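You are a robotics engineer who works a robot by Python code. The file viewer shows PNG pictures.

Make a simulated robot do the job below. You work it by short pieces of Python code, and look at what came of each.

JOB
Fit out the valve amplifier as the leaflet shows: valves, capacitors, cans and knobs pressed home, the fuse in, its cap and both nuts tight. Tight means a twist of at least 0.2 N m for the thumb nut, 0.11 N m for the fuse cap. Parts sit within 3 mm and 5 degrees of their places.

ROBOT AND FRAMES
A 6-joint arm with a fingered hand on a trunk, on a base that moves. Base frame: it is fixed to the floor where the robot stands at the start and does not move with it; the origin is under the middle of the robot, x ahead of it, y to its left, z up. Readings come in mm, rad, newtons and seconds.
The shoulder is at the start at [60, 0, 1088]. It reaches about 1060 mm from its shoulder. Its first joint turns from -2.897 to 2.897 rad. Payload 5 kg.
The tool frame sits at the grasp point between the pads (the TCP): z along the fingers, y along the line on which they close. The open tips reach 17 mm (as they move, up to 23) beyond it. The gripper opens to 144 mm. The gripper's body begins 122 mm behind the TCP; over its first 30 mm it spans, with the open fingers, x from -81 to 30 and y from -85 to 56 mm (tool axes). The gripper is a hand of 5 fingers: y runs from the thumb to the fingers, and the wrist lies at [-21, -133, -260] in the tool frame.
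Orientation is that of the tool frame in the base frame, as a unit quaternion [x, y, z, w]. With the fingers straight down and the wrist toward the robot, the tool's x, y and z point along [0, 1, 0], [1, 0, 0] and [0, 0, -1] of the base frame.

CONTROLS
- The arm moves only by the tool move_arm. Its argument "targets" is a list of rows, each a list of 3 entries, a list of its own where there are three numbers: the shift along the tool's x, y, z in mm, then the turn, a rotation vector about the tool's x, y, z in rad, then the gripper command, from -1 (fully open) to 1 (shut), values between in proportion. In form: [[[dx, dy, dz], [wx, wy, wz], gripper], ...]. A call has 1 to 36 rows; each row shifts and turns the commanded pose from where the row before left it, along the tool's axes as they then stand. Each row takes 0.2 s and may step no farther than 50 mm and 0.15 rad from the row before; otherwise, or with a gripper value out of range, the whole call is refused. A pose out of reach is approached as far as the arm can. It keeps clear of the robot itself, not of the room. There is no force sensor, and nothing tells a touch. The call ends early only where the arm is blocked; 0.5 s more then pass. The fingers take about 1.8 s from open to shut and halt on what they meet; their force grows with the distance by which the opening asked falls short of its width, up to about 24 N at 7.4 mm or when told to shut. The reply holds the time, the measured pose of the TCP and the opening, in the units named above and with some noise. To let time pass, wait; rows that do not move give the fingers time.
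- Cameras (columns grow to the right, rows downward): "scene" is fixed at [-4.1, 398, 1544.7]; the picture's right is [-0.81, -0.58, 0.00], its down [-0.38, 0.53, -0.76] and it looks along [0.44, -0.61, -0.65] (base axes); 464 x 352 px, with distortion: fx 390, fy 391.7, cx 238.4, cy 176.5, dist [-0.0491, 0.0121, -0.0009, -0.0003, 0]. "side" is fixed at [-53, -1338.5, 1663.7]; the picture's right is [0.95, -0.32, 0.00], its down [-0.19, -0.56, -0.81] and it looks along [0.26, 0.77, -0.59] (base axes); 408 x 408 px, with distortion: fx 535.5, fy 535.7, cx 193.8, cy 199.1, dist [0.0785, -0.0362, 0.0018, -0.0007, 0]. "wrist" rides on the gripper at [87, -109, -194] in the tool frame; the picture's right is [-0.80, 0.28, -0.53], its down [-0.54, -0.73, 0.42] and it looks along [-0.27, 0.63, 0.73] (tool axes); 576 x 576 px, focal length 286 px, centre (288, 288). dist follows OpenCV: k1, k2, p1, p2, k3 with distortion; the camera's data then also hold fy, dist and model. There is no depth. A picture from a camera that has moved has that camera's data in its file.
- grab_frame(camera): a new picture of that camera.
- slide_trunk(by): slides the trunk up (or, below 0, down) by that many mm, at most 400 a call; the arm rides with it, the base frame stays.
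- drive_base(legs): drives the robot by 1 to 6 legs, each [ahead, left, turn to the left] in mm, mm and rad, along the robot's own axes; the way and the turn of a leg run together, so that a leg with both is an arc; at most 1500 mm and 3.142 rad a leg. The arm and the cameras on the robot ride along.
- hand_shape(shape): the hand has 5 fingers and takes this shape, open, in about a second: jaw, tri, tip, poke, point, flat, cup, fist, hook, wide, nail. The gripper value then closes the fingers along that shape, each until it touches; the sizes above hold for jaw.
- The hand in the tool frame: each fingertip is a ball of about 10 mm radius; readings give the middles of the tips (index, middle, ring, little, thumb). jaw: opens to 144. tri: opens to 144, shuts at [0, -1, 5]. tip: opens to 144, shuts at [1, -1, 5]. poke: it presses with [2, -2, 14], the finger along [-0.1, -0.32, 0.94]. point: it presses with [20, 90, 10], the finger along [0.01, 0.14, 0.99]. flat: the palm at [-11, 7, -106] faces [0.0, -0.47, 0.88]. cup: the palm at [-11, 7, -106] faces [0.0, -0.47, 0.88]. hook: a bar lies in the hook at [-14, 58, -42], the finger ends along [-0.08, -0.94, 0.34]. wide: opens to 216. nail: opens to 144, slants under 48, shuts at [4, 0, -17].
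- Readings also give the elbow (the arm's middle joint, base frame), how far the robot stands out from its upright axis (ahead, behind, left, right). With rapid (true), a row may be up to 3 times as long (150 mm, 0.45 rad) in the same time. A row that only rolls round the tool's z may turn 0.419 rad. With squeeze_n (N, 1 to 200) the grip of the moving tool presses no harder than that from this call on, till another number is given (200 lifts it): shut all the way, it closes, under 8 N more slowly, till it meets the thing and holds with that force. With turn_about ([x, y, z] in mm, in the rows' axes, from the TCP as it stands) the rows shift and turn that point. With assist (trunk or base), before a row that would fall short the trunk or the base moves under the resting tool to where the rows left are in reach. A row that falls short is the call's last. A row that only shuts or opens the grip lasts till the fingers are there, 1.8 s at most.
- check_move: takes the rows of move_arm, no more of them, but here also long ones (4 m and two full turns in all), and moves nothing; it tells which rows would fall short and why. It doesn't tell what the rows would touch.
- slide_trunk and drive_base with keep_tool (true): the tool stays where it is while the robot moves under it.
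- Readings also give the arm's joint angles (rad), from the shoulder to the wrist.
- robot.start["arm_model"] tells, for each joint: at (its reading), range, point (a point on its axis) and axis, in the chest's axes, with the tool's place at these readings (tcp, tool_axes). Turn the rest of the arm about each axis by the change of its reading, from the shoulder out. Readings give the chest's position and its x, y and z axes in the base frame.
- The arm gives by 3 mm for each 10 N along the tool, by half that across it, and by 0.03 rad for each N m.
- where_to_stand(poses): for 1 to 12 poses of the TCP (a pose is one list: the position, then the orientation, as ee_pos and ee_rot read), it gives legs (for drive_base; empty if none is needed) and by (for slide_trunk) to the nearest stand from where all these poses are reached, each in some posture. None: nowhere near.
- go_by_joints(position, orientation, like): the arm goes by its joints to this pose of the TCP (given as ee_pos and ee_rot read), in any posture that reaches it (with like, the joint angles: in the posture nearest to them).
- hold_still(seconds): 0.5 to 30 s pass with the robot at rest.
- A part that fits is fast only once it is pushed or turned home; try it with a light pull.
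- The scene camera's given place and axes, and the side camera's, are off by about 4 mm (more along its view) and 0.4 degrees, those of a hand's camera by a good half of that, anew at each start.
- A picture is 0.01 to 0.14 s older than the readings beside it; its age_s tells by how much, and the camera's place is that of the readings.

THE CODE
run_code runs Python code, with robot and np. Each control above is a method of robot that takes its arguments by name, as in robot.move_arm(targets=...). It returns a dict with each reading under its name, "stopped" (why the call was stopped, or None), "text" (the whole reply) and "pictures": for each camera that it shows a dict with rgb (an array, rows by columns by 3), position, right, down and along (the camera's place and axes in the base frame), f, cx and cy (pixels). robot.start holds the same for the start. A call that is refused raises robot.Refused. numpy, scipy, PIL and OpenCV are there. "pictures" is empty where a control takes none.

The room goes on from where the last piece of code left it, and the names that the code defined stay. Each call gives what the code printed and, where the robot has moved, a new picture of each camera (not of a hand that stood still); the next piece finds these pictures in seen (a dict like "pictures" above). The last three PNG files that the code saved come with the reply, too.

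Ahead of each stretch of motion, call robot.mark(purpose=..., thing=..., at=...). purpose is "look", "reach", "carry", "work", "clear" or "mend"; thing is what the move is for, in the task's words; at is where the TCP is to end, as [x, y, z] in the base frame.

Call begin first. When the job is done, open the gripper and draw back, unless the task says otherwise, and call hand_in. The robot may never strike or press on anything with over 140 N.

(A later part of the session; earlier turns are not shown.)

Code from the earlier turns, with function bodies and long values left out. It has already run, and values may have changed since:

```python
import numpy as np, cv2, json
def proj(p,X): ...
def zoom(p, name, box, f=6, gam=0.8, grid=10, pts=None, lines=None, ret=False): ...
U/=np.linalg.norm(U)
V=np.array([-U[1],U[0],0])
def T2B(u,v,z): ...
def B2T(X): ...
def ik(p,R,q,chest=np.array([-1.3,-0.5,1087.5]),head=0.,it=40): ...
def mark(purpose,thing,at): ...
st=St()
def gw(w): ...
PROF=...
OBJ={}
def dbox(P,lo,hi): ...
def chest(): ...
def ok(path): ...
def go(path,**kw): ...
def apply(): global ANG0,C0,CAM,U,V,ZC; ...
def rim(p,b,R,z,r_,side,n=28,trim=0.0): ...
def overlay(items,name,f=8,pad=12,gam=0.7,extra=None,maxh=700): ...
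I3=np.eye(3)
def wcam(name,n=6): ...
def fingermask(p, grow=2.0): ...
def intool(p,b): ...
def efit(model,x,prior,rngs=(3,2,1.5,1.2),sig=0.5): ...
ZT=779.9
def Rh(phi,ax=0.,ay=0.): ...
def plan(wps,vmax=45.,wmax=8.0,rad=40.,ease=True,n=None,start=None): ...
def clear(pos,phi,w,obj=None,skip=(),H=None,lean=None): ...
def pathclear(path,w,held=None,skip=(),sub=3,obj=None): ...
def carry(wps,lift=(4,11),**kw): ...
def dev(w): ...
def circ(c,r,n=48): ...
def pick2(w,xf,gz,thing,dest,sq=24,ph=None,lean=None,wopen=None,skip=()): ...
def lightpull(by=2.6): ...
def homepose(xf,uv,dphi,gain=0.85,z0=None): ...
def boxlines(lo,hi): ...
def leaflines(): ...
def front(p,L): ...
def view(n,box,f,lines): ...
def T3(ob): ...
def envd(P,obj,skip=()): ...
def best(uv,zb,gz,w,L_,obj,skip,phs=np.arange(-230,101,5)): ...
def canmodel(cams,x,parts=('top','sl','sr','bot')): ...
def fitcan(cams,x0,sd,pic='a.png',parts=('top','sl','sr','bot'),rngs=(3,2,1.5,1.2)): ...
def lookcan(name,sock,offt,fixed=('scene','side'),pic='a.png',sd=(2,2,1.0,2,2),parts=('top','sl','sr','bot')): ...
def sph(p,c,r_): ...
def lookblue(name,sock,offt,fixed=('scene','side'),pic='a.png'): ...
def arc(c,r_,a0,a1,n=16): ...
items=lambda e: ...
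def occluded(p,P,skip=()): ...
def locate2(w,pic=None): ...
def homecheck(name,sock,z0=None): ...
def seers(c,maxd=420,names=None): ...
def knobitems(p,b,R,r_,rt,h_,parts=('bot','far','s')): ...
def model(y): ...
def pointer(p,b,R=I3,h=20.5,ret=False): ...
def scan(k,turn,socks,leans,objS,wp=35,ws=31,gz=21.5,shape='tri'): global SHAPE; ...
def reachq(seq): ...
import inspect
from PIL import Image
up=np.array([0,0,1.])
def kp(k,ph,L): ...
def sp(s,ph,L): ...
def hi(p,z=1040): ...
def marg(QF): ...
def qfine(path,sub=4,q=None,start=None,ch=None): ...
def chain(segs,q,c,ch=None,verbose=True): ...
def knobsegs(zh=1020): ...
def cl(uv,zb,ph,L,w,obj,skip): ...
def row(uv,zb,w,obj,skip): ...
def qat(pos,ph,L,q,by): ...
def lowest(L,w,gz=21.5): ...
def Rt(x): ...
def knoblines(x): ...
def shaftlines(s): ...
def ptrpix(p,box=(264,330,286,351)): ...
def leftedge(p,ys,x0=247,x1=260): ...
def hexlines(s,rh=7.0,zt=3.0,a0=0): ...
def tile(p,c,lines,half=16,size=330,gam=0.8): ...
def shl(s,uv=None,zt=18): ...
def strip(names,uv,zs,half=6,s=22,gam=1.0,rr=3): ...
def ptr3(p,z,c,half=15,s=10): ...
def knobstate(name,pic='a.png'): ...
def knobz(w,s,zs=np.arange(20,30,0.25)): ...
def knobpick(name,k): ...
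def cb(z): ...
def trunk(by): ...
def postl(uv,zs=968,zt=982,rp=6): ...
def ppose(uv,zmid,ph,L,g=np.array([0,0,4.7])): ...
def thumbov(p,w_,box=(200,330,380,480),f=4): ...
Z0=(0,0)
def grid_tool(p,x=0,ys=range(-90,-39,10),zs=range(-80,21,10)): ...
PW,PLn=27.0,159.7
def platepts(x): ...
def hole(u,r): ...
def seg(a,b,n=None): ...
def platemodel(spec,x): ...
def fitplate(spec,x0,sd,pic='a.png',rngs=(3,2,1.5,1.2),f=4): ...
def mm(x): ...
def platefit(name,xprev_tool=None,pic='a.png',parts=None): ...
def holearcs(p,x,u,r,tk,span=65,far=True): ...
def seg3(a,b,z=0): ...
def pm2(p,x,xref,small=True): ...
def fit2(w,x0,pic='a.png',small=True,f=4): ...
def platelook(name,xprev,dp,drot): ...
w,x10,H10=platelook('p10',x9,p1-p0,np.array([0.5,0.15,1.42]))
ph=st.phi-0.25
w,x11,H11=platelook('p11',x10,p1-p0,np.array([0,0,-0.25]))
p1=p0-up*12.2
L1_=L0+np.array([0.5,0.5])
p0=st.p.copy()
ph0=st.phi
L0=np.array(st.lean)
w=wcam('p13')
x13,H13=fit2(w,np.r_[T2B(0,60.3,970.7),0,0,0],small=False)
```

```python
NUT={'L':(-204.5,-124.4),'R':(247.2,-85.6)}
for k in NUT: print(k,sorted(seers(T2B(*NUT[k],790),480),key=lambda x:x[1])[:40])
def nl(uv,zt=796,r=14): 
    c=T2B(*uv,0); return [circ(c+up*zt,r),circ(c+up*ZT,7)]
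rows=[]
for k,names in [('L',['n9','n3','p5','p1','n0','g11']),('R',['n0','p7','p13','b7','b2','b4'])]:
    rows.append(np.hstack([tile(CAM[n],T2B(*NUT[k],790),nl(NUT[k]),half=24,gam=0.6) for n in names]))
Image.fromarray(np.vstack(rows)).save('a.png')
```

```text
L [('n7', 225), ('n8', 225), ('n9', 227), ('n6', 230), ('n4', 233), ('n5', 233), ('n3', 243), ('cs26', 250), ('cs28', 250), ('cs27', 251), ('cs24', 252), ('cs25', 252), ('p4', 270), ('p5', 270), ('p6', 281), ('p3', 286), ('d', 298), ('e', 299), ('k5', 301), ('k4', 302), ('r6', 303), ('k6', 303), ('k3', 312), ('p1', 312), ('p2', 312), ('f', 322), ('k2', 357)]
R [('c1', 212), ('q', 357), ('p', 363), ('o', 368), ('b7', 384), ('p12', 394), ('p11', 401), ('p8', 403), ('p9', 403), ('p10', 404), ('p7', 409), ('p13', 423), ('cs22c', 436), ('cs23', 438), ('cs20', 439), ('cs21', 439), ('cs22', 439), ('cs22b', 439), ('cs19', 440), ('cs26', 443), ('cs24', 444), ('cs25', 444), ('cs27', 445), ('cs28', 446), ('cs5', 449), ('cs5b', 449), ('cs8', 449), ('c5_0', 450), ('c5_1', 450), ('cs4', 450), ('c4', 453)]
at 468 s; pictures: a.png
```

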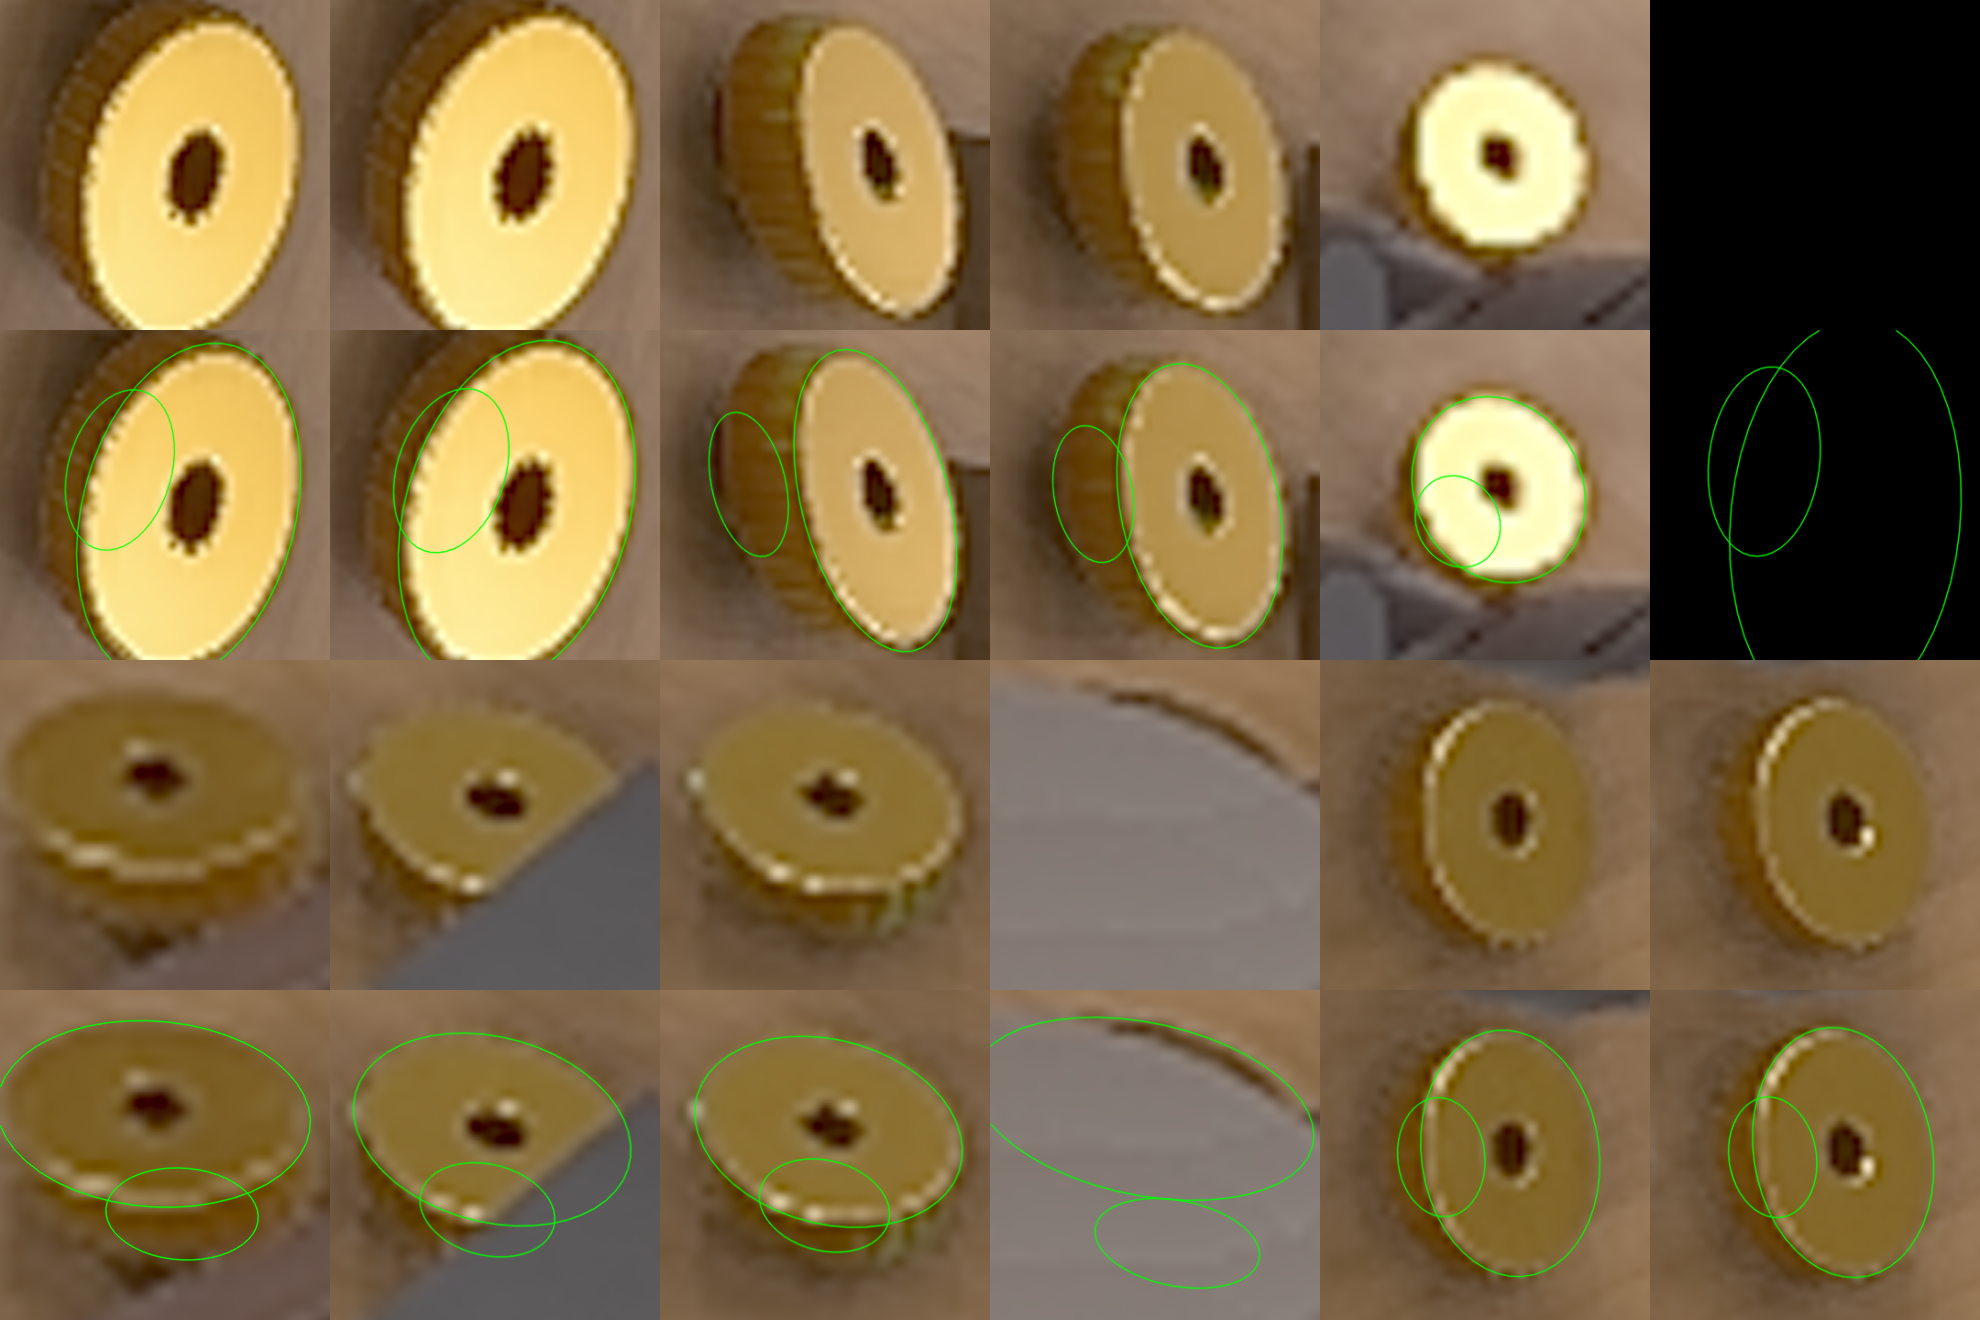

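```python
def nutitems(p,b,R,r=14.0,h=16.0,hd=9.5,parts=('top','hole','low','s')):
    out=[]
    th=np.linspace(0,2*np.pi,49)
    if 'top' in parts: out.append((p,b+np.c_[(r-0.3)*np.cos(th),(r-0.3)*np.sin(th),np.full(49,h)]@R.T))
    if 'hole' in parts: out.append((p,b+np.c_[RH*np.cos(th[::2]),RH*np.sin(th[::2]),np.full(25,h)]@R.T))
    if 'low' in parts: out.append((p,rim(p,b,R,h-hd,r,1)))
    return out
RH=3.2
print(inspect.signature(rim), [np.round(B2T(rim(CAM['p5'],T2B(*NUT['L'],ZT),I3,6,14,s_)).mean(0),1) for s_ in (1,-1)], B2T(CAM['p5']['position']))
c0,h0=chest()
def qscan(pos,phs,q0,L=(0,0)):
    out={}
    i0=int(np.argmin(abs(phs-0)))
    for rng in (range(i0,len(phs)),range(i0,-1,-1)):
        q=np.array(q0,float)
        for i in rng:
            q,e=ik(pos,Rh(phs[i],*L),q,c0,h0); out[int(phs[i])]=q.copy()
    return out
phs=np.arange(-180,121,10.)
for nm,pos,q0 in [('nutR',T2B(*NUT['R'],798),[1.1,0.4,0,2.2,0,0.5,-0.5]),('nutL',T2B(*NUT['L'],798),[0,0.3,0,2.5,0,0.3,-0.3]),('postR',T2B(145,60,990),[0.7,0.4,0,1.8,-0.5,1.0,-0.3]),('postL',T2B(-145,60,990),[0.2,0.3,0,1.9,-0.5,0.8,-0.3])]:
    o=qscan(pos,phs,q0); print(nm)
    for j in (1,3,4,5,6): print('  q%d'%j,' '.join('%5.2f'%o[int(p)][j] for p in phs))
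    print('  ph',' '.join('%5d'%p for p in phs))
    print('  cl',' '.join('%5d'%clear(pos,p,36,skip=('table','nutL','nutR','post1','post-1'),lean=(0,0))[0] for p in phs))
```

```text
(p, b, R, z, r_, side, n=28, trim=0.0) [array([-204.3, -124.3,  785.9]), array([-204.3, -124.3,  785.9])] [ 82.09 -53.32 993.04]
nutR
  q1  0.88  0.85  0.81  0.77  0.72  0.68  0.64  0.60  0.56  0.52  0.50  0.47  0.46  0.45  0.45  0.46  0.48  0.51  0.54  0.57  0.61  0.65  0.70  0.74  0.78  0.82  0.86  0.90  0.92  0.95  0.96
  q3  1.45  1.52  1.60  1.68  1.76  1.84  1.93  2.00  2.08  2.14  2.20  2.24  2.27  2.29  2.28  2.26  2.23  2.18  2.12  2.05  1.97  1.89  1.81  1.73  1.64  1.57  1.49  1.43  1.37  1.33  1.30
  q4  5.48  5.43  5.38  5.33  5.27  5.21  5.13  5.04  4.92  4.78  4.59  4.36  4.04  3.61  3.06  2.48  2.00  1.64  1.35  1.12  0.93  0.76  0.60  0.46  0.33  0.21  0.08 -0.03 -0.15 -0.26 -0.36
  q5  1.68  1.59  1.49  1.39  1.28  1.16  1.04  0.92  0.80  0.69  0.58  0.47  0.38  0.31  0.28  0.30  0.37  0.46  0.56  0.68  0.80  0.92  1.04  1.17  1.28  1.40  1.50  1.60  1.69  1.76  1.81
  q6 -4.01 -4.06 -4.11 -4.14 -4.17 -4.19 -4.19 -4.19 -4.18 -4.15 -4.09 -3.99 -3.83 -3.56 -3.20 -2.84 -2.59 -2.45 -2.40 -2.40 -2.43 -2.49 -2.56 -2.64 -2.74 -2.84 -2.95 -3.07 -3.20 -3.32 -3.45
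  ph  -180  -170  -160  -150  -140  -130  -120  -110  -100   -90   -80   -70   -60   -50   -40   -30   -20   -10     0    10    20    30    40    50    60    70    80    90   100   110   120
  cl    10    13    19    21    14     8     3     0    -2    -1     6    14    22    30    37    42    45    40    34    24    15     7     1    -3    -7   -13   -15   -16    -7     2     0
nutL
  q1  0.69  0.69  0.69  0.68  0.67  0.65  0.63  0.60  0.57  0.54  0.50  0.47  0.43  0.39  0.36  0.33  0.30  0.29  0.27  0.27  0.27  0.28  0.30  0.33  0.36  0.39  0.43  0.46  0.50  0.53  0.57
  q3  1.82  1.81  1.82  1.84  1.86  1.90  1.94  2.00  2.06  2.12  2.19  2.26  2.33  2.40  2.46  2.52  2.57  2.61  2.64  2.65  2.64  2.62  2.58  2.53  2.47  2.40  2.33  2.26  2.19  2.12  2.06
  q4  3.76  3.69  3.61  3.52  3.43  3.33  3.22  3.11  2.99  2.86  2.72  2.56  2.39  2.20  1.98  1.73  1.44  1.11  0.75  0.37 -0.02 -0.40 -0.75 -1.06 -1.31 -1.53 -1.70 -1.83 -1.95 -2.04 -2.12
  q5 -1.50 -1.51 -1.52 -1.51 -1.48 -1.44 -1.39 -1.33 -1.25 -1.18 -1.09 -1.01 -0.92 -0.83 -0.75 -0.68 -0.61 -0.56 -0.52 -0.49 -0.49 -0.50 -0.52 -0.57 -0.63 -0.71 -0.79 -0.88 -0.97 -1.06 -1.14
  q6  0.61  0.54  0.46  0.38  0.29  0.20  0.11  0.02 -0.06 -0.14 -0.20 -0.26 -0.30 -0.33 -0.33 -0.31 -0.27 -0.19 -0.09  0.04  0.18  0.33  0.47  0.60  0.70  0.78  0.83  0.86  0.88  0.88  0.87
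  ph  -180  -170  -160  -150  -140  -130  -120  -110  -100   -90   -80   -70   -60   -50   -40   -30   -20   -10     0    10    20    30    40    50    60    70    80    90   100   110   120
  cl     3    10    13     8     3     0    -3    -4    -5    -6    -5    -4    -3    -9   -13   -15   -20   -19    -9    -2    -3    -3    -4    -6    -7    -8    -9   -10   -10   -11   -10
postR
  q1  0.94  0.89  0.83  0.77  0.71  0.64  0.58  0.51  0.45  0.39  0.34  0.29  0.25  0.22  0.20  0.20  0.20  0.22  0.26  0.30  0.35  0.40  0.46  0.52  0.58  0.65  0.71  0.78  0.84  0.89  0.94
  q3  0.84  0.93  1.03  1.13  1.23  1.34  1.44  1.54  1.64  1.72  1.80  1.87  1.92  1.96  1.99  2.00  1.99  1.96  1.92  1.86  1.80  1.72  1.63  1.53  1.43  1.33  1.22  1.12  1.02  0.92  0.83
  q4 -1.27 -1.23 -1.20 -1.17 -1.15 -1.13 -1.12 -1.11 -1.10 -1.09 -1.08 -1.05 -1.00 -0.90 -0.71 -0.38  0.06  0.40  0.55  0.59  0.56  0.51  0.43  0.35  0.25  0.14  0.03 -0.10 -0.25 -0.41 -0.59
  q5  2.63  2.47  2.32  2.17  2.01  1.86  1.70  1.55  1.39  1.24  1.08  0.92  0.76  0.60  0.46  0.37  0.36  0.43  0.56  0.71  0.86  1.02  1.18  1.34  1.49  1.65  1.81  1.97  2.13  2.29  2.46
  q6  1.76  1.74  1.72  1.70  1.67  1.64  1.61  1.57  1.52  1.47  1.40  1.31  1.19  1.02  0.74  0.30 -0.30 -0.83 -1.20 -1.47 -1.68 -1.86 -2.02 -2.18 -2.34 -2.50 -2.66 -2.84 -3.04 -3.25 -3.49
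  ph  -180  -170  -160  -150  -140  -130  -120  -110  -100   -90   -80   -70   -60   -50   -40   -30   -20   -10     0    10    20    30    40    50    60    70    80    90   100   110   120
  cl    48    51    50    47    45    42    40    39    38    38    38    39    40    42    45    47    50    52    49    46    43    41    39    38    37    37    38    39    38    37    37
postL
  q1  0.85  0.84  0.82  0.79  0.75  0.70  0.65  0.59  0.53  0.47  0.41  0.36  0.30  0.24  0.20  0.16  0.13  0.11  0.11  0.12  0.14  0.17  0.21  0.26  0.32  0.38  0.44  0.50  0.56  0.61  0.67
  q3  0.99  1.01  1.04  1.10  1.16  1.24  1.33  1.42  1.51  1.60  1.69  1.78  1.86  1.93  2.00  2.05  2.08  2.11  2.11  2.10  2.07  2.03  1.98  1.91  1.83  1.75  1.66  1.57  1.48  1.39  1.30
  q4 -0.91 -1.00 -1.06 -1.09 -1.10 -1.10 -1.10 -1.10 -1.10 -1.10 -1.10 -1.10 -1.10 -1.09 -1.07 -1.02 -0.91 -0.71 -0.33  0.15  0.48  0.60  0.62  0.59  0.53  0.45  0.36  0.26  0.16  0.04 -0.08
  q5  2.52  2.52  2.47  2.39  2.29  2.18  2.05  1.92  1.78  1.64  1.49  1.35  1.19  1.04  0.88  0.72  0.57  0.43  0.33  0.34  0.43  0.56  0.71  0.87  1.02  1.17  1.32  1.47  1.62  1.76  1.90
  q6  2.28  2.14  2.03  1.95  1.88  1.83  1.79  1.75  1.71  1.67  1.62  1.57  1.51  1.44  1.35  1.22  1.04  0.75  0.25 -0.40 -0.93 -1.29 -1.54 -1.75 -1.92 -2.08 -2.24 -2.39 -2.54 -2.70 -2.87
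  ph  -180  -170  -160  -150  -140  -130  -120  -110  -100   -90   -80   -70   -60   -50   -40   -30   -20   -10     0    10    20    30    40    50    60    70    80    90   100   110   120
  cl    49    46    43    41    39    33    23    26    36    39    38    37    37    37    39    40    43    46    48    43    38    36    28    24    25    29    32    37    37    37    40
at 468 s; pictures: none, as the robot has not moved
```

```python
o=envd(np.array([[0,0,1000.]]),OBJ); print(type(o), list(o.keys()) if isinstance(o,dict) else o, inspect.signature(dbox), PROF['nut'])
if 'envd0' not in globals(): envd0=envd
def envd(P,obj,skip=()):
    d=envd0(P,obj,skip)
    if 'guard' not in skip: d['guard']=dbox(P,(-160,33,967.5),(160,87.3,970.8))
    if 'rest' not in skip: d['rest']=dbox(P,(-120,-168,779),(120,-108,793.6))
    return d
print(envd(np.array([[0,60,1000.]]),OBJ)['guard'])
def nm(x):
    out=[]
    bL=T2B(x[0],x[1],ZT); bR=T2B(x[2],x[3],ZT)
    for n,b in [('n9',bL),('n3',bL),('p5',bL),('p1',bL),('k4',bL),('p13',bR),('b2',bR),('b4',bR)]:
        p=CAM[n]; th=np.linspace(0,2*np.pi,49)
        d=np.array(p['position'])-b; a=np.arctan2(d[1],d[0])
        af=a+np.pi+np.radians(np.linspace(-75,75,24)); an=a+np.radians(np.linspace(-70,70,24))
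        out.append((p,b+np.c_[x[4]*np.cos(af),x[4]*np.sin(af),np.full(24,x[5])]))
        out.append((p,b+np.c_[x[6]*np.cos(th[::2]),x[6]*np.sin(th[::2]),np.full(25,x[5])]))
        if n in ('p5','p1','n9','n3'): out.append((p,b+np.c_[x[4]*np.cos(an),x[4]*np.sin(an),np.full(24,x[7])]))
    return out
x0=np.array([-204.5,-124.4,247.2,-85.6,14,16.1,3.2,6.5]); sd=np.array([1,1,1,1,1,1,1,2])
x_,s_,E=efit(nm,x0,lambda x:(x-x0)/sd,rngs=(2,1.5,1.2,1)); print(x_,s_)
its=nm(x_)
ims=[tile(CAM[n],T2B(*(x_[:2] if i<5 else x_[2:4]),790),[L for p,L in its if p is CAM[n]],half=26,gam=0.6,size=400) for i,n in [(0,'n9'),(2,'p5'),(3,'p1'),(4,'k4'),(6,'b4')]]
Image.fromarray(np.hstack(ims)).save('a.png')
```

```text
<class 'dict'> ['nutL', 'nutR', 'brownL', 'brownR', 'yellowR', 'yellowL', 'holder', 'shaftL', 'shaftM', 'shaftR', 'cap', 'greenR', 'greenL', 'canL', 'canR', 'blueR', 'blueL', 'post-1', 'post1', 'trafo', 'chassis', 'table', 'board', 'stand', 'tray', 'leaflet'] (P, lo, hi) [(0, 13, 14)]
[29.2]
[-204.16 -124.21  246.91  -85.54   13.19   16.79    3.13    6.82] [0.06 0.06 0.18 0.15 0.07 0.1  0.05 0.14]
at 468 s; pictures: a.png
```

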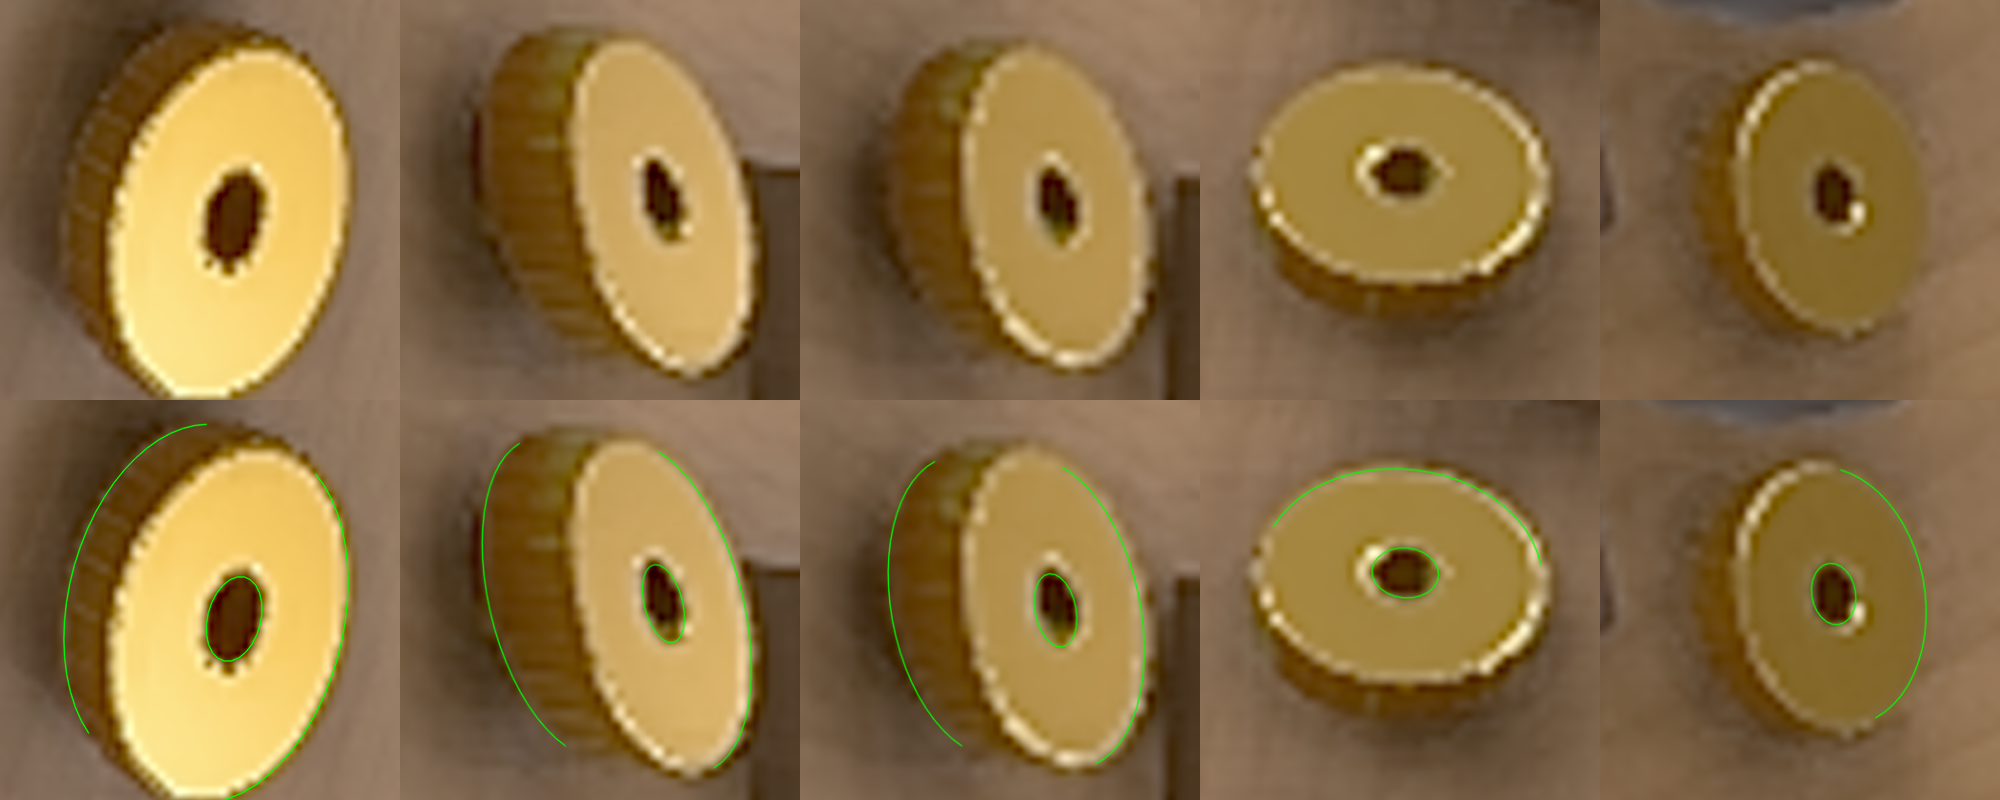

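```python
NUT={'L':(-204.2,-124.2),'R':(246.9,-85.55)}
OBJ['nutL']=['nut',*NUT['L'],ZT]; OBJ['nutR']=['nut',*NUT['R'],ZT]; PROF['nut']=[(0,7,7),(7,17,14)]
print(PROF['knob'])
for php in (-150,-70,-60):
    pk=T2B(*NUT['R'],ZT+18); hv=pk+up*42
    print(php,[ (z,clear(pk+up*z,php,36,skip=('table','nutR'),lean=Z0)) for z in (0,40,80,120)])
    path=plan([(T2B(200,-60,1005),max(php-25,-170),gw(36),90,Z0),(hv+up*60,php,gw(36),40,Z0),(hv,php,gw(36),0,Z0)])
    Q,QF=qfine(path); print('  to nut',len(path),marg(QF),np.abs(np.diff(Q,axis=0)).max(0).round(2),pathclear(path,40,skip=('table',)))
    st0=np.r_[pk,php,1,0,0]
    p2=plan([(pk+up*90,php+5,1,40,Z0),(T2B(215,-30,1025),php+0.6*(75-php),1,60,Z0),(T2B(145,60,1025),70,1,15,Z0),(T2B(145,60,1008),75,1,0,Z0)],start=st0)
    q1=qfine([st0],q=Q[-1],start=path[-1])[0][-1]
    Q2,QF2=qfine(p2,q=q1,start=st0); print('  to post',len(p2),marg(QF2),np.abs(np.diff(Q2,axis=0)).max(0).round(2),Q2[-1].round(2),min(clear(r[:3],r[3],22,skip=('table','nutR'),lean=Z0) for r in p2[:-1]))
```

```text
[(0, 10, 14.8), (10, 22, 13.8)]
-150 [(0, (20.7, 'chassis')), (40, (26.9, 'chassis')), (80, (44.9, 'chassis')), (120, (67.6, 'blueR'))]
  to nut 11 (0.38, np.int64(5)) [0.06 0.05 0.   0.09 0.02 0.18 0.05] ((26.3, 'guard', 3), (1000000000.0,))
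  to post 31 (0.39, np.int64(3)) [0.03 0.1  0.   0.09 0.35 0.12 0.46] [ 0.94  0.67  0.    1.26  0.07  1.77 -2.58] (24.2, 'chassis')
-70 [(0, (14.2, 'chassis')), (40, (19.3, 'chassis')), (80, (38.7, 'chassis')), (120, (72.4, 'chassis'))]
  to nut 17 (0.31, np.int64(3)) [0.07 0.08 0.   0.09 0.2  0.2  0.2 ] ((19.5, 'chassis', 16), (1000000000.0,))
  to post 21 (0.29, np.int64(3)) [0.03 0.12 0.   0.1  0.86 0.13 1.01] [ 0.94  0.67  0.    1.26  0.07  1.77 -2.58] (17.0, 'chassis')
-60 [(0, (22.6, 'chassis')), (40, (25.4, 'chassis')), (80, (41.7, 'chassis')), (120, (74.2, 'chassis'))]
  to nut 18 (0.28, np.int64(3)) [0.08 0.08 0.   0.09 0.31 0.21 0.31] ((25.4, 'chassis', 17), (1000000000.0,))
  to post 20 (0.27, np.int64(3)) [0.04 0.12 0.   0.1  1.09 0.13 1.19] [ 0.94  0.67  0.    1.26  0.07  1.77 -2.58] (24.0, 'chassis')
at 468 s; pictures: none, as the robot has not moved
```

```python
phs=np.arange(-170,101,10.)
for by in (0,-100,-160,-220):
  for nm_,pos,q0 in [('postR',T2B(145,60,992),[0.7,0.4,0,1.8,-0.5,1.0,-0.3]),('postL',T2B(-145,60,992),[0.2,0.3,0,1.9,-0.5,0.8,-0.3])]:
    c0,h0=chest(); c0=c0+up*by
    o=qscan(pos,phs,q0); Q=np.array([o[int(p)] for p in phs])
    okk=[(marg(Q[i:i+1])[0]>0.12 and Q[i,1]>-0.33) for i in range(len(phs))]
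    print(by,nm_,'ok range',phs[okk].min(),phs[okk].max(),'all' if all(okk[np.argmax(okk):len(okk)-np.argmax(okk[::-1])]) else 'gaps','q5min',Q[:,5].min().round(2),'q2min',Q[:,1].min().round(2),'max step/10deg',np.abs(np.diff(Q[okk],axis=0)).max(0).round(2))
c0,h0=chest()
```

```text
0 postR ok range -170.0 90.0 all q5min 0.36 q2min 0.19 max step/10deg [0.05 0.06 0.   0.11 0.44 0.16 0.59]
0 postL ok range -170.0 100.0 all q5min 0.34 q2min 0.1 max step/10deg [0.05 0.06 0.   0.09 0.48 0.16 0.64]
-100 postR ok range -150.0 80.0 all q5min 0.64 q2min 0.08 max step/10deg [0.05 0.07 0.   0.12 0.26 0.21 0.4 ]
-100 postL ok range -130.0 100.0 all q5min 0.63 q2min -0.02 max step/10deg [0.05 0.07 0.   0.1  0.27 0.18 0.41]
-160 postR ok range -140.0 80.0 all q5min 0.8 q2min 0.05 max step/10deg [0.05 0.08 0.   0.13 0.21 0.24 0.34]
-160 postL ok range -120.0 100.0 all q5min 0.8 q2min -0.05 max step/10deg [0.05 0.07 0.   0.11 0.22 0.22 0.35]
-220 postR ok range -130.0 80.0 all q5min 0.98 q2min 0.03 max step/10deg [0.05 0.11 0.   0.17 0.2  0.28 0.3 ]
-220 postL ok range -110.0 100.0 all q5min 0.97 q2min -0.07 max step/10deg [0.05 0.08 0.   0.12 0.19 0.27 0.31]
at 468 s; pictures: none, as the robot has not moved
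```

```python
php=-148
pk=T2B(*NUT['R'],ZT+18); hv=pk+up*40
path=plan([(T2B(200,-60,1012),-163,gw(37),90,Z0),(hv+up*60,php,gw(37),40,Z0),(hv,php,gw(37),0,Z0)])
print(pathclear(path,56,skip=('table',)))
mark('reach','thumb nut',pk)
go(path)
def nutmodel(p,x,xref,parts=('far','near','hole','low')):
    b=x[:3]; R=Rt(x); d=np.array(p['position'])-xref[:3]; a=np.arctan2(d[1],d[0])
    def A(r,z,c,span,n=22):
        an=c+np.radians(np.linspace(-span,span,n)); return (p,b+np.c_[r*np.cos(an),r*np.sin(an),np.full(n,z)]@R.T)
    out=[]
    if 'far' in parts: out.append(A(13.2,16.8,a+np.pi,75))
    if 'near' in parts: out.append(A(13.2,16.8,a,70))
    if 'hole' in parts: out.append(A(3.13,16.8,a,180,25))
    if 'low' in parts: out.append(A(13.2,6.8,a,70))
    return out
def fitnut(cams,b0,sd,parts=('far','hole','low'),pic='a.png',tilt0=(0,0),rngs=(3,2,1.5,1.2,1)):
    x0=np.r_[b0,tilt0]; sd=np.array(sd,float)
    m=lambda x:[i for p in cams for i in nutmodel(p,x,x0,parts)]
    x,s,E=efit(m,x0,lambda x:(x-x0)/sd,rngs=rngs)
    if pic: overlay(m(x),pic,f=14,pad=12)
    return x,s
w=wcam('t1'); dev(w); fingermask(w)
xN,sN=fitnut([w],T2B(*NUT['R'],ZT),(3,3,0.3,0.05,0.05)); print(B2T(xN[:3]),sN,intool(w,xN[:3]))
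```

```text
((23.4, 'chassis', 10), (1000000000.0,))
t 471.4 stopped None T [246.84 -86.44 837.7 ] phi -148.0 err [-0.8   0.38 -0.2 ] [-0.07 -0.09 -0.22] w 36.2 
  tips [[12.3, 29.7, 5.9], [-12.2, 28.8, 4.7], [0.2, -29.8, 3.7]] q [0.787, 0.681, 0.0, 1.703, -0.972, 1.436, 2.079]
dev u,v,z [-0.38 -0.08 -0.75] rot [-0.06 -0.15 -0.23]
[246.88 -86.66 779.84] [0.2  0.16 0.3  0.05 0.05] [-0.33  1.2  57.31]
at 471 s; pictures: scene, wrist, side, a.png
```

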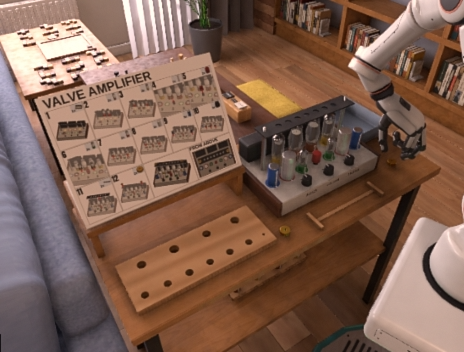

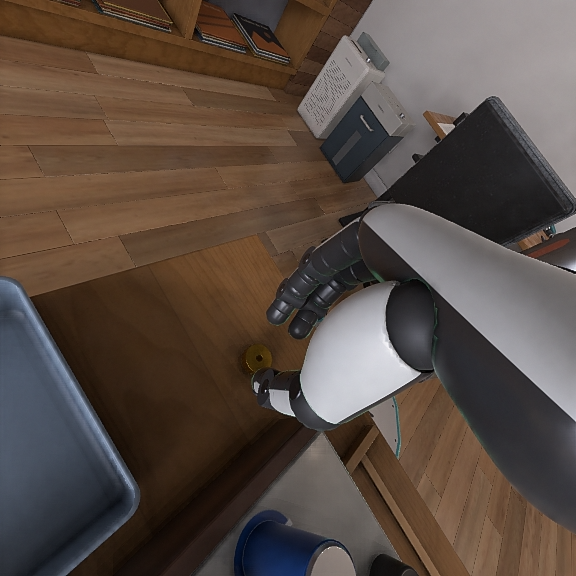

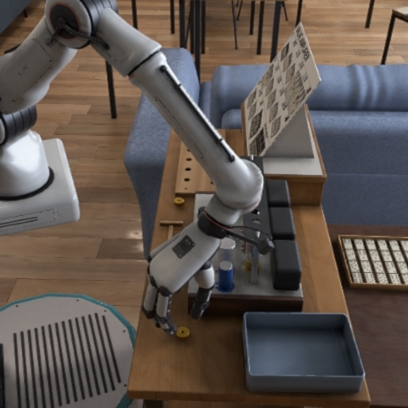

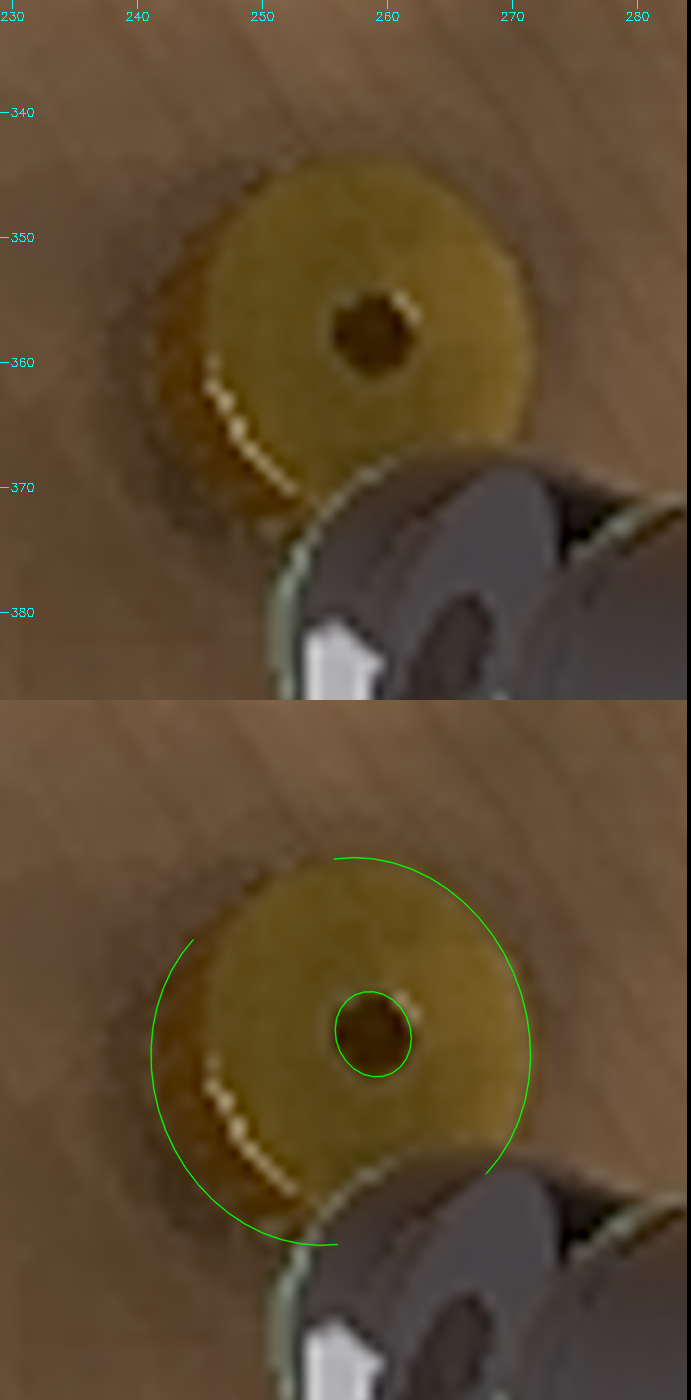

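```python
off,offup=pick2(w,xN,17.6,'thumb nut',T2B(145,60,995),ph=php,lean=Z0,wopen=36,skip=('nutR','table'))
print(off,offup)
w2=wcam('t2'); dev(w2); fingermask(w2); R2=w2['tool'][1]
x2,s2=fitnut([w2],xN[:3],(3,3,0.3,0.05,0.05),parts=('near','hole','low')); print(B2T(x2[:3]),s2,intool(w2,x2[:3]))
```

```text
way down (19.7, 'chassis', 3)
t 473.9 stopped None T [246.69 -88.   798.4 ] phi -148.0 err [-0.37  0.87  0.44] [-0.07 -0.09 -0.22] w 17.7 
  tips [[13.1, 17.1, 5.7], [-12.0, 16.8, 4.3], [0.2, -22.0, 4.0]] q [0.789, 0.752, 0.0, 1.698, -0.962, 1.365, 2.143]
[ 0.3 -0.7 17.6] [ 0.3 -0.7 17.6]
dev u,v,z [-1.11 -0.37  0.43] rot [-0.11 -0.14 -0.21]
[247.19 -87.8  779.85] [0.25 0.16 0.3  0.05 0.05] [ 0.69  0.61 18.55]
at 474 s; pictures: scene, wrist, side, a.png
```

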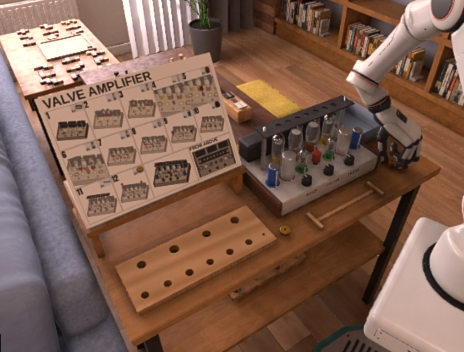

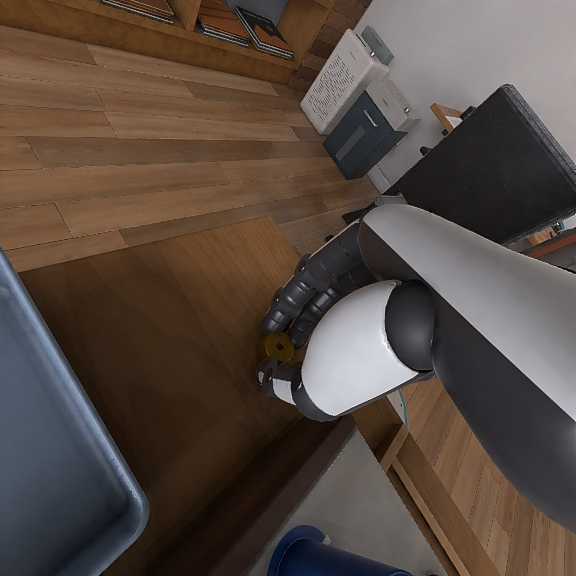

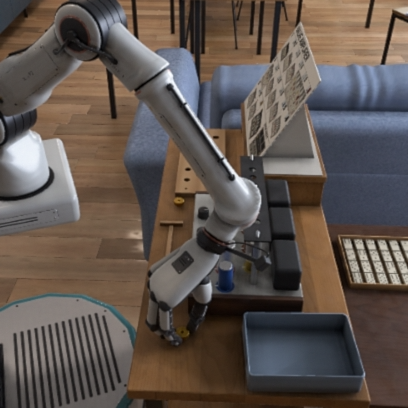

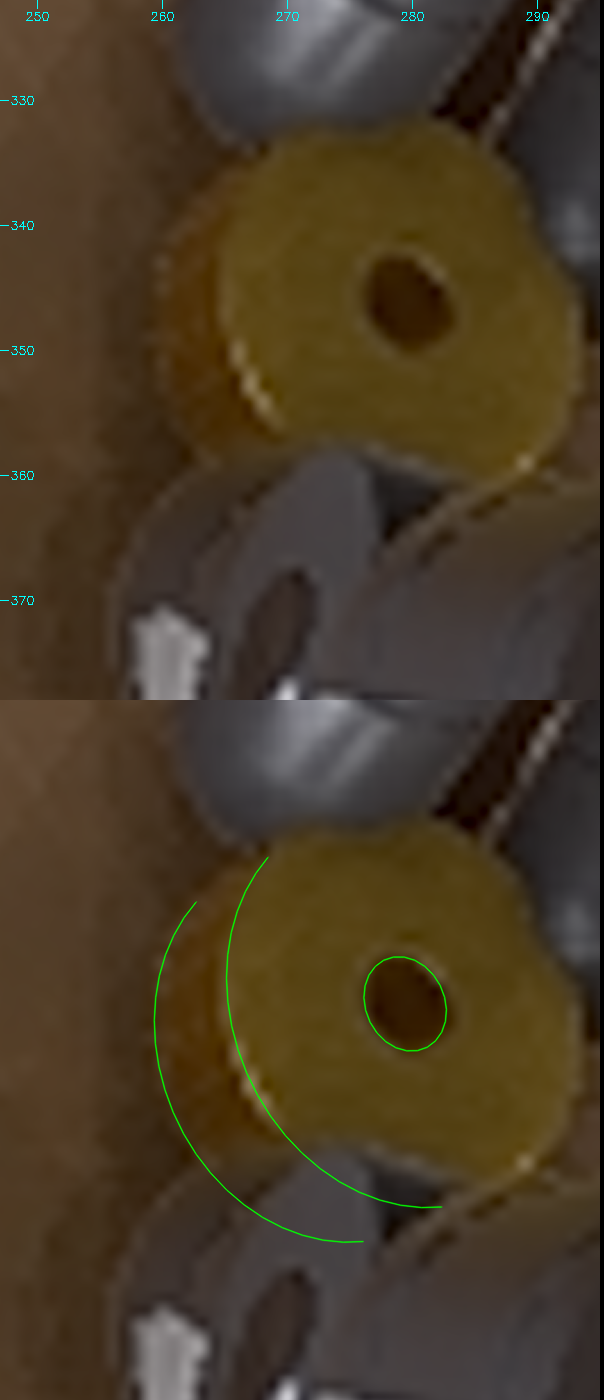

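```python
OBJ.pop('nutR',None)
STUD={'L':(-145.1,60.0),'R':(144.9,59.9)}; ZS=982.7; ZPL=970.7
offm=np.array([0.6,0.2,18.5]); PH0=82.0
hp=T2B(*STUD['R'],ZS+6)-Rh(PH0)@offm-(0.2*U+1.5*V)
wps=[(st.p+up*95,php+10,1.0,40,Z0),(T2B(215,-25,1028),php+0.55*(PH0-php),1.0,60,Z0),(hp+up*20,PH0-6,1.0,15,Z0),(hp,PH0,1.0,0,Z0)]
path=[np.r_[st.p,st.phi,1.0,0,0]]+carry(wps,wmax=8.4)
Q,QF=qfine(path); print(len(path),marg(QF),pathclear(path,22,('nut',offup),skip=('table',)),ok(path))
```

```text
33 (0.3, np.int64(6)) ((17.3, 'post1', 32), (7.0, 'post1', 32)) True
at 474 s; pictures: scene, wrist, side
```

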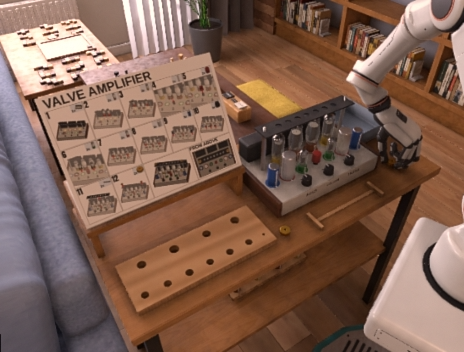

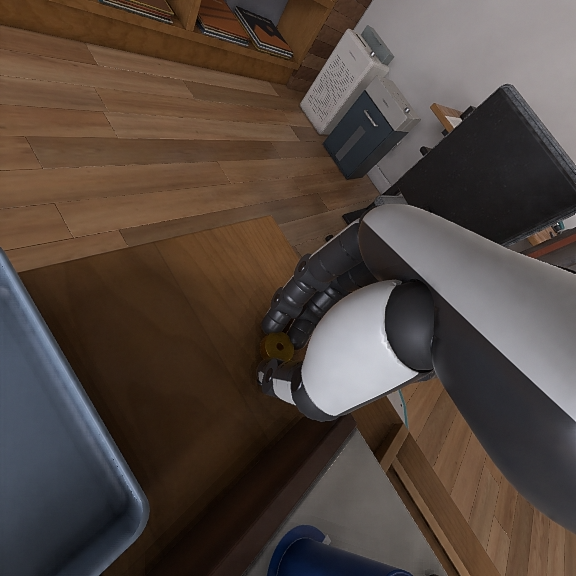

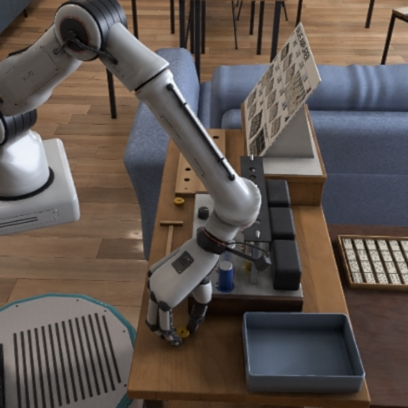

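```python
mark('carry','thumb nut',hp-up*12)
go(path)
w=wcam('t3'); locate2(w); dev(w); fingermask(w)
t,R=w['tool']; b0=t+R@offm
x3,s3=fitnut([w],b0,(2,2,0.4,2,2),parts=('near','hole','low'),pic=None); print('by hand',B2T(b0),'fit',B2T(x3[:3]),x3[3:],s3,intool(w,x3[:3]))
L_=[proj(w,L) for p,L in nutmodel(w,x3,x3)]+[proj(w,circ(T2B(*STUD['R'],z),r)) for z,r in ((ZS,2.2),(ZPL,3))]
f=platepts(x13[:6]); L_.append(proj(w,f(np.array([[100,-PW],[PLn,-PW],[PLn,PW],[100,PW]]))))
Image.fromarray(np.hstack([zoom(w,None,(225,310,315,400),f=11,gam=0.6,grid=0,lines=l,ret=True) for l in (None,L_)])).save('a.png')
```

```text
t 481.2 stopped None T [ 144.59   59.12 1007.3 ] phi 82.0 err [0.28 0.31 0.1 ] [ 0.22 -0.06 -0.06] w 16.8 
  tips [[12.0, 17.2, 6.4], [-12.2, 16.5, 4.6], [1.6, -20.4, 4.0]] q [0.925, 0.709, 0.0, 1.187, -0.019, 1.881, -2.695]
locate2 17 [-0.29 -0.27 -0.54 -0.    0.   -0.03] [0.27 0.21 0.38]
dev u,v,z [-0.73  1.06 -0.62] rot [ 0.17  0.05 -0.08]
by hand [143.92  59.43 988.08] fit [143.89  59.81 988.12] [-1.15 -2.27] [0.39 0.5  0.39 1.63 1.02] [ 0.23  0.29 18.46]
at 481 s; pictures: scene, wrist, side, a.png
```

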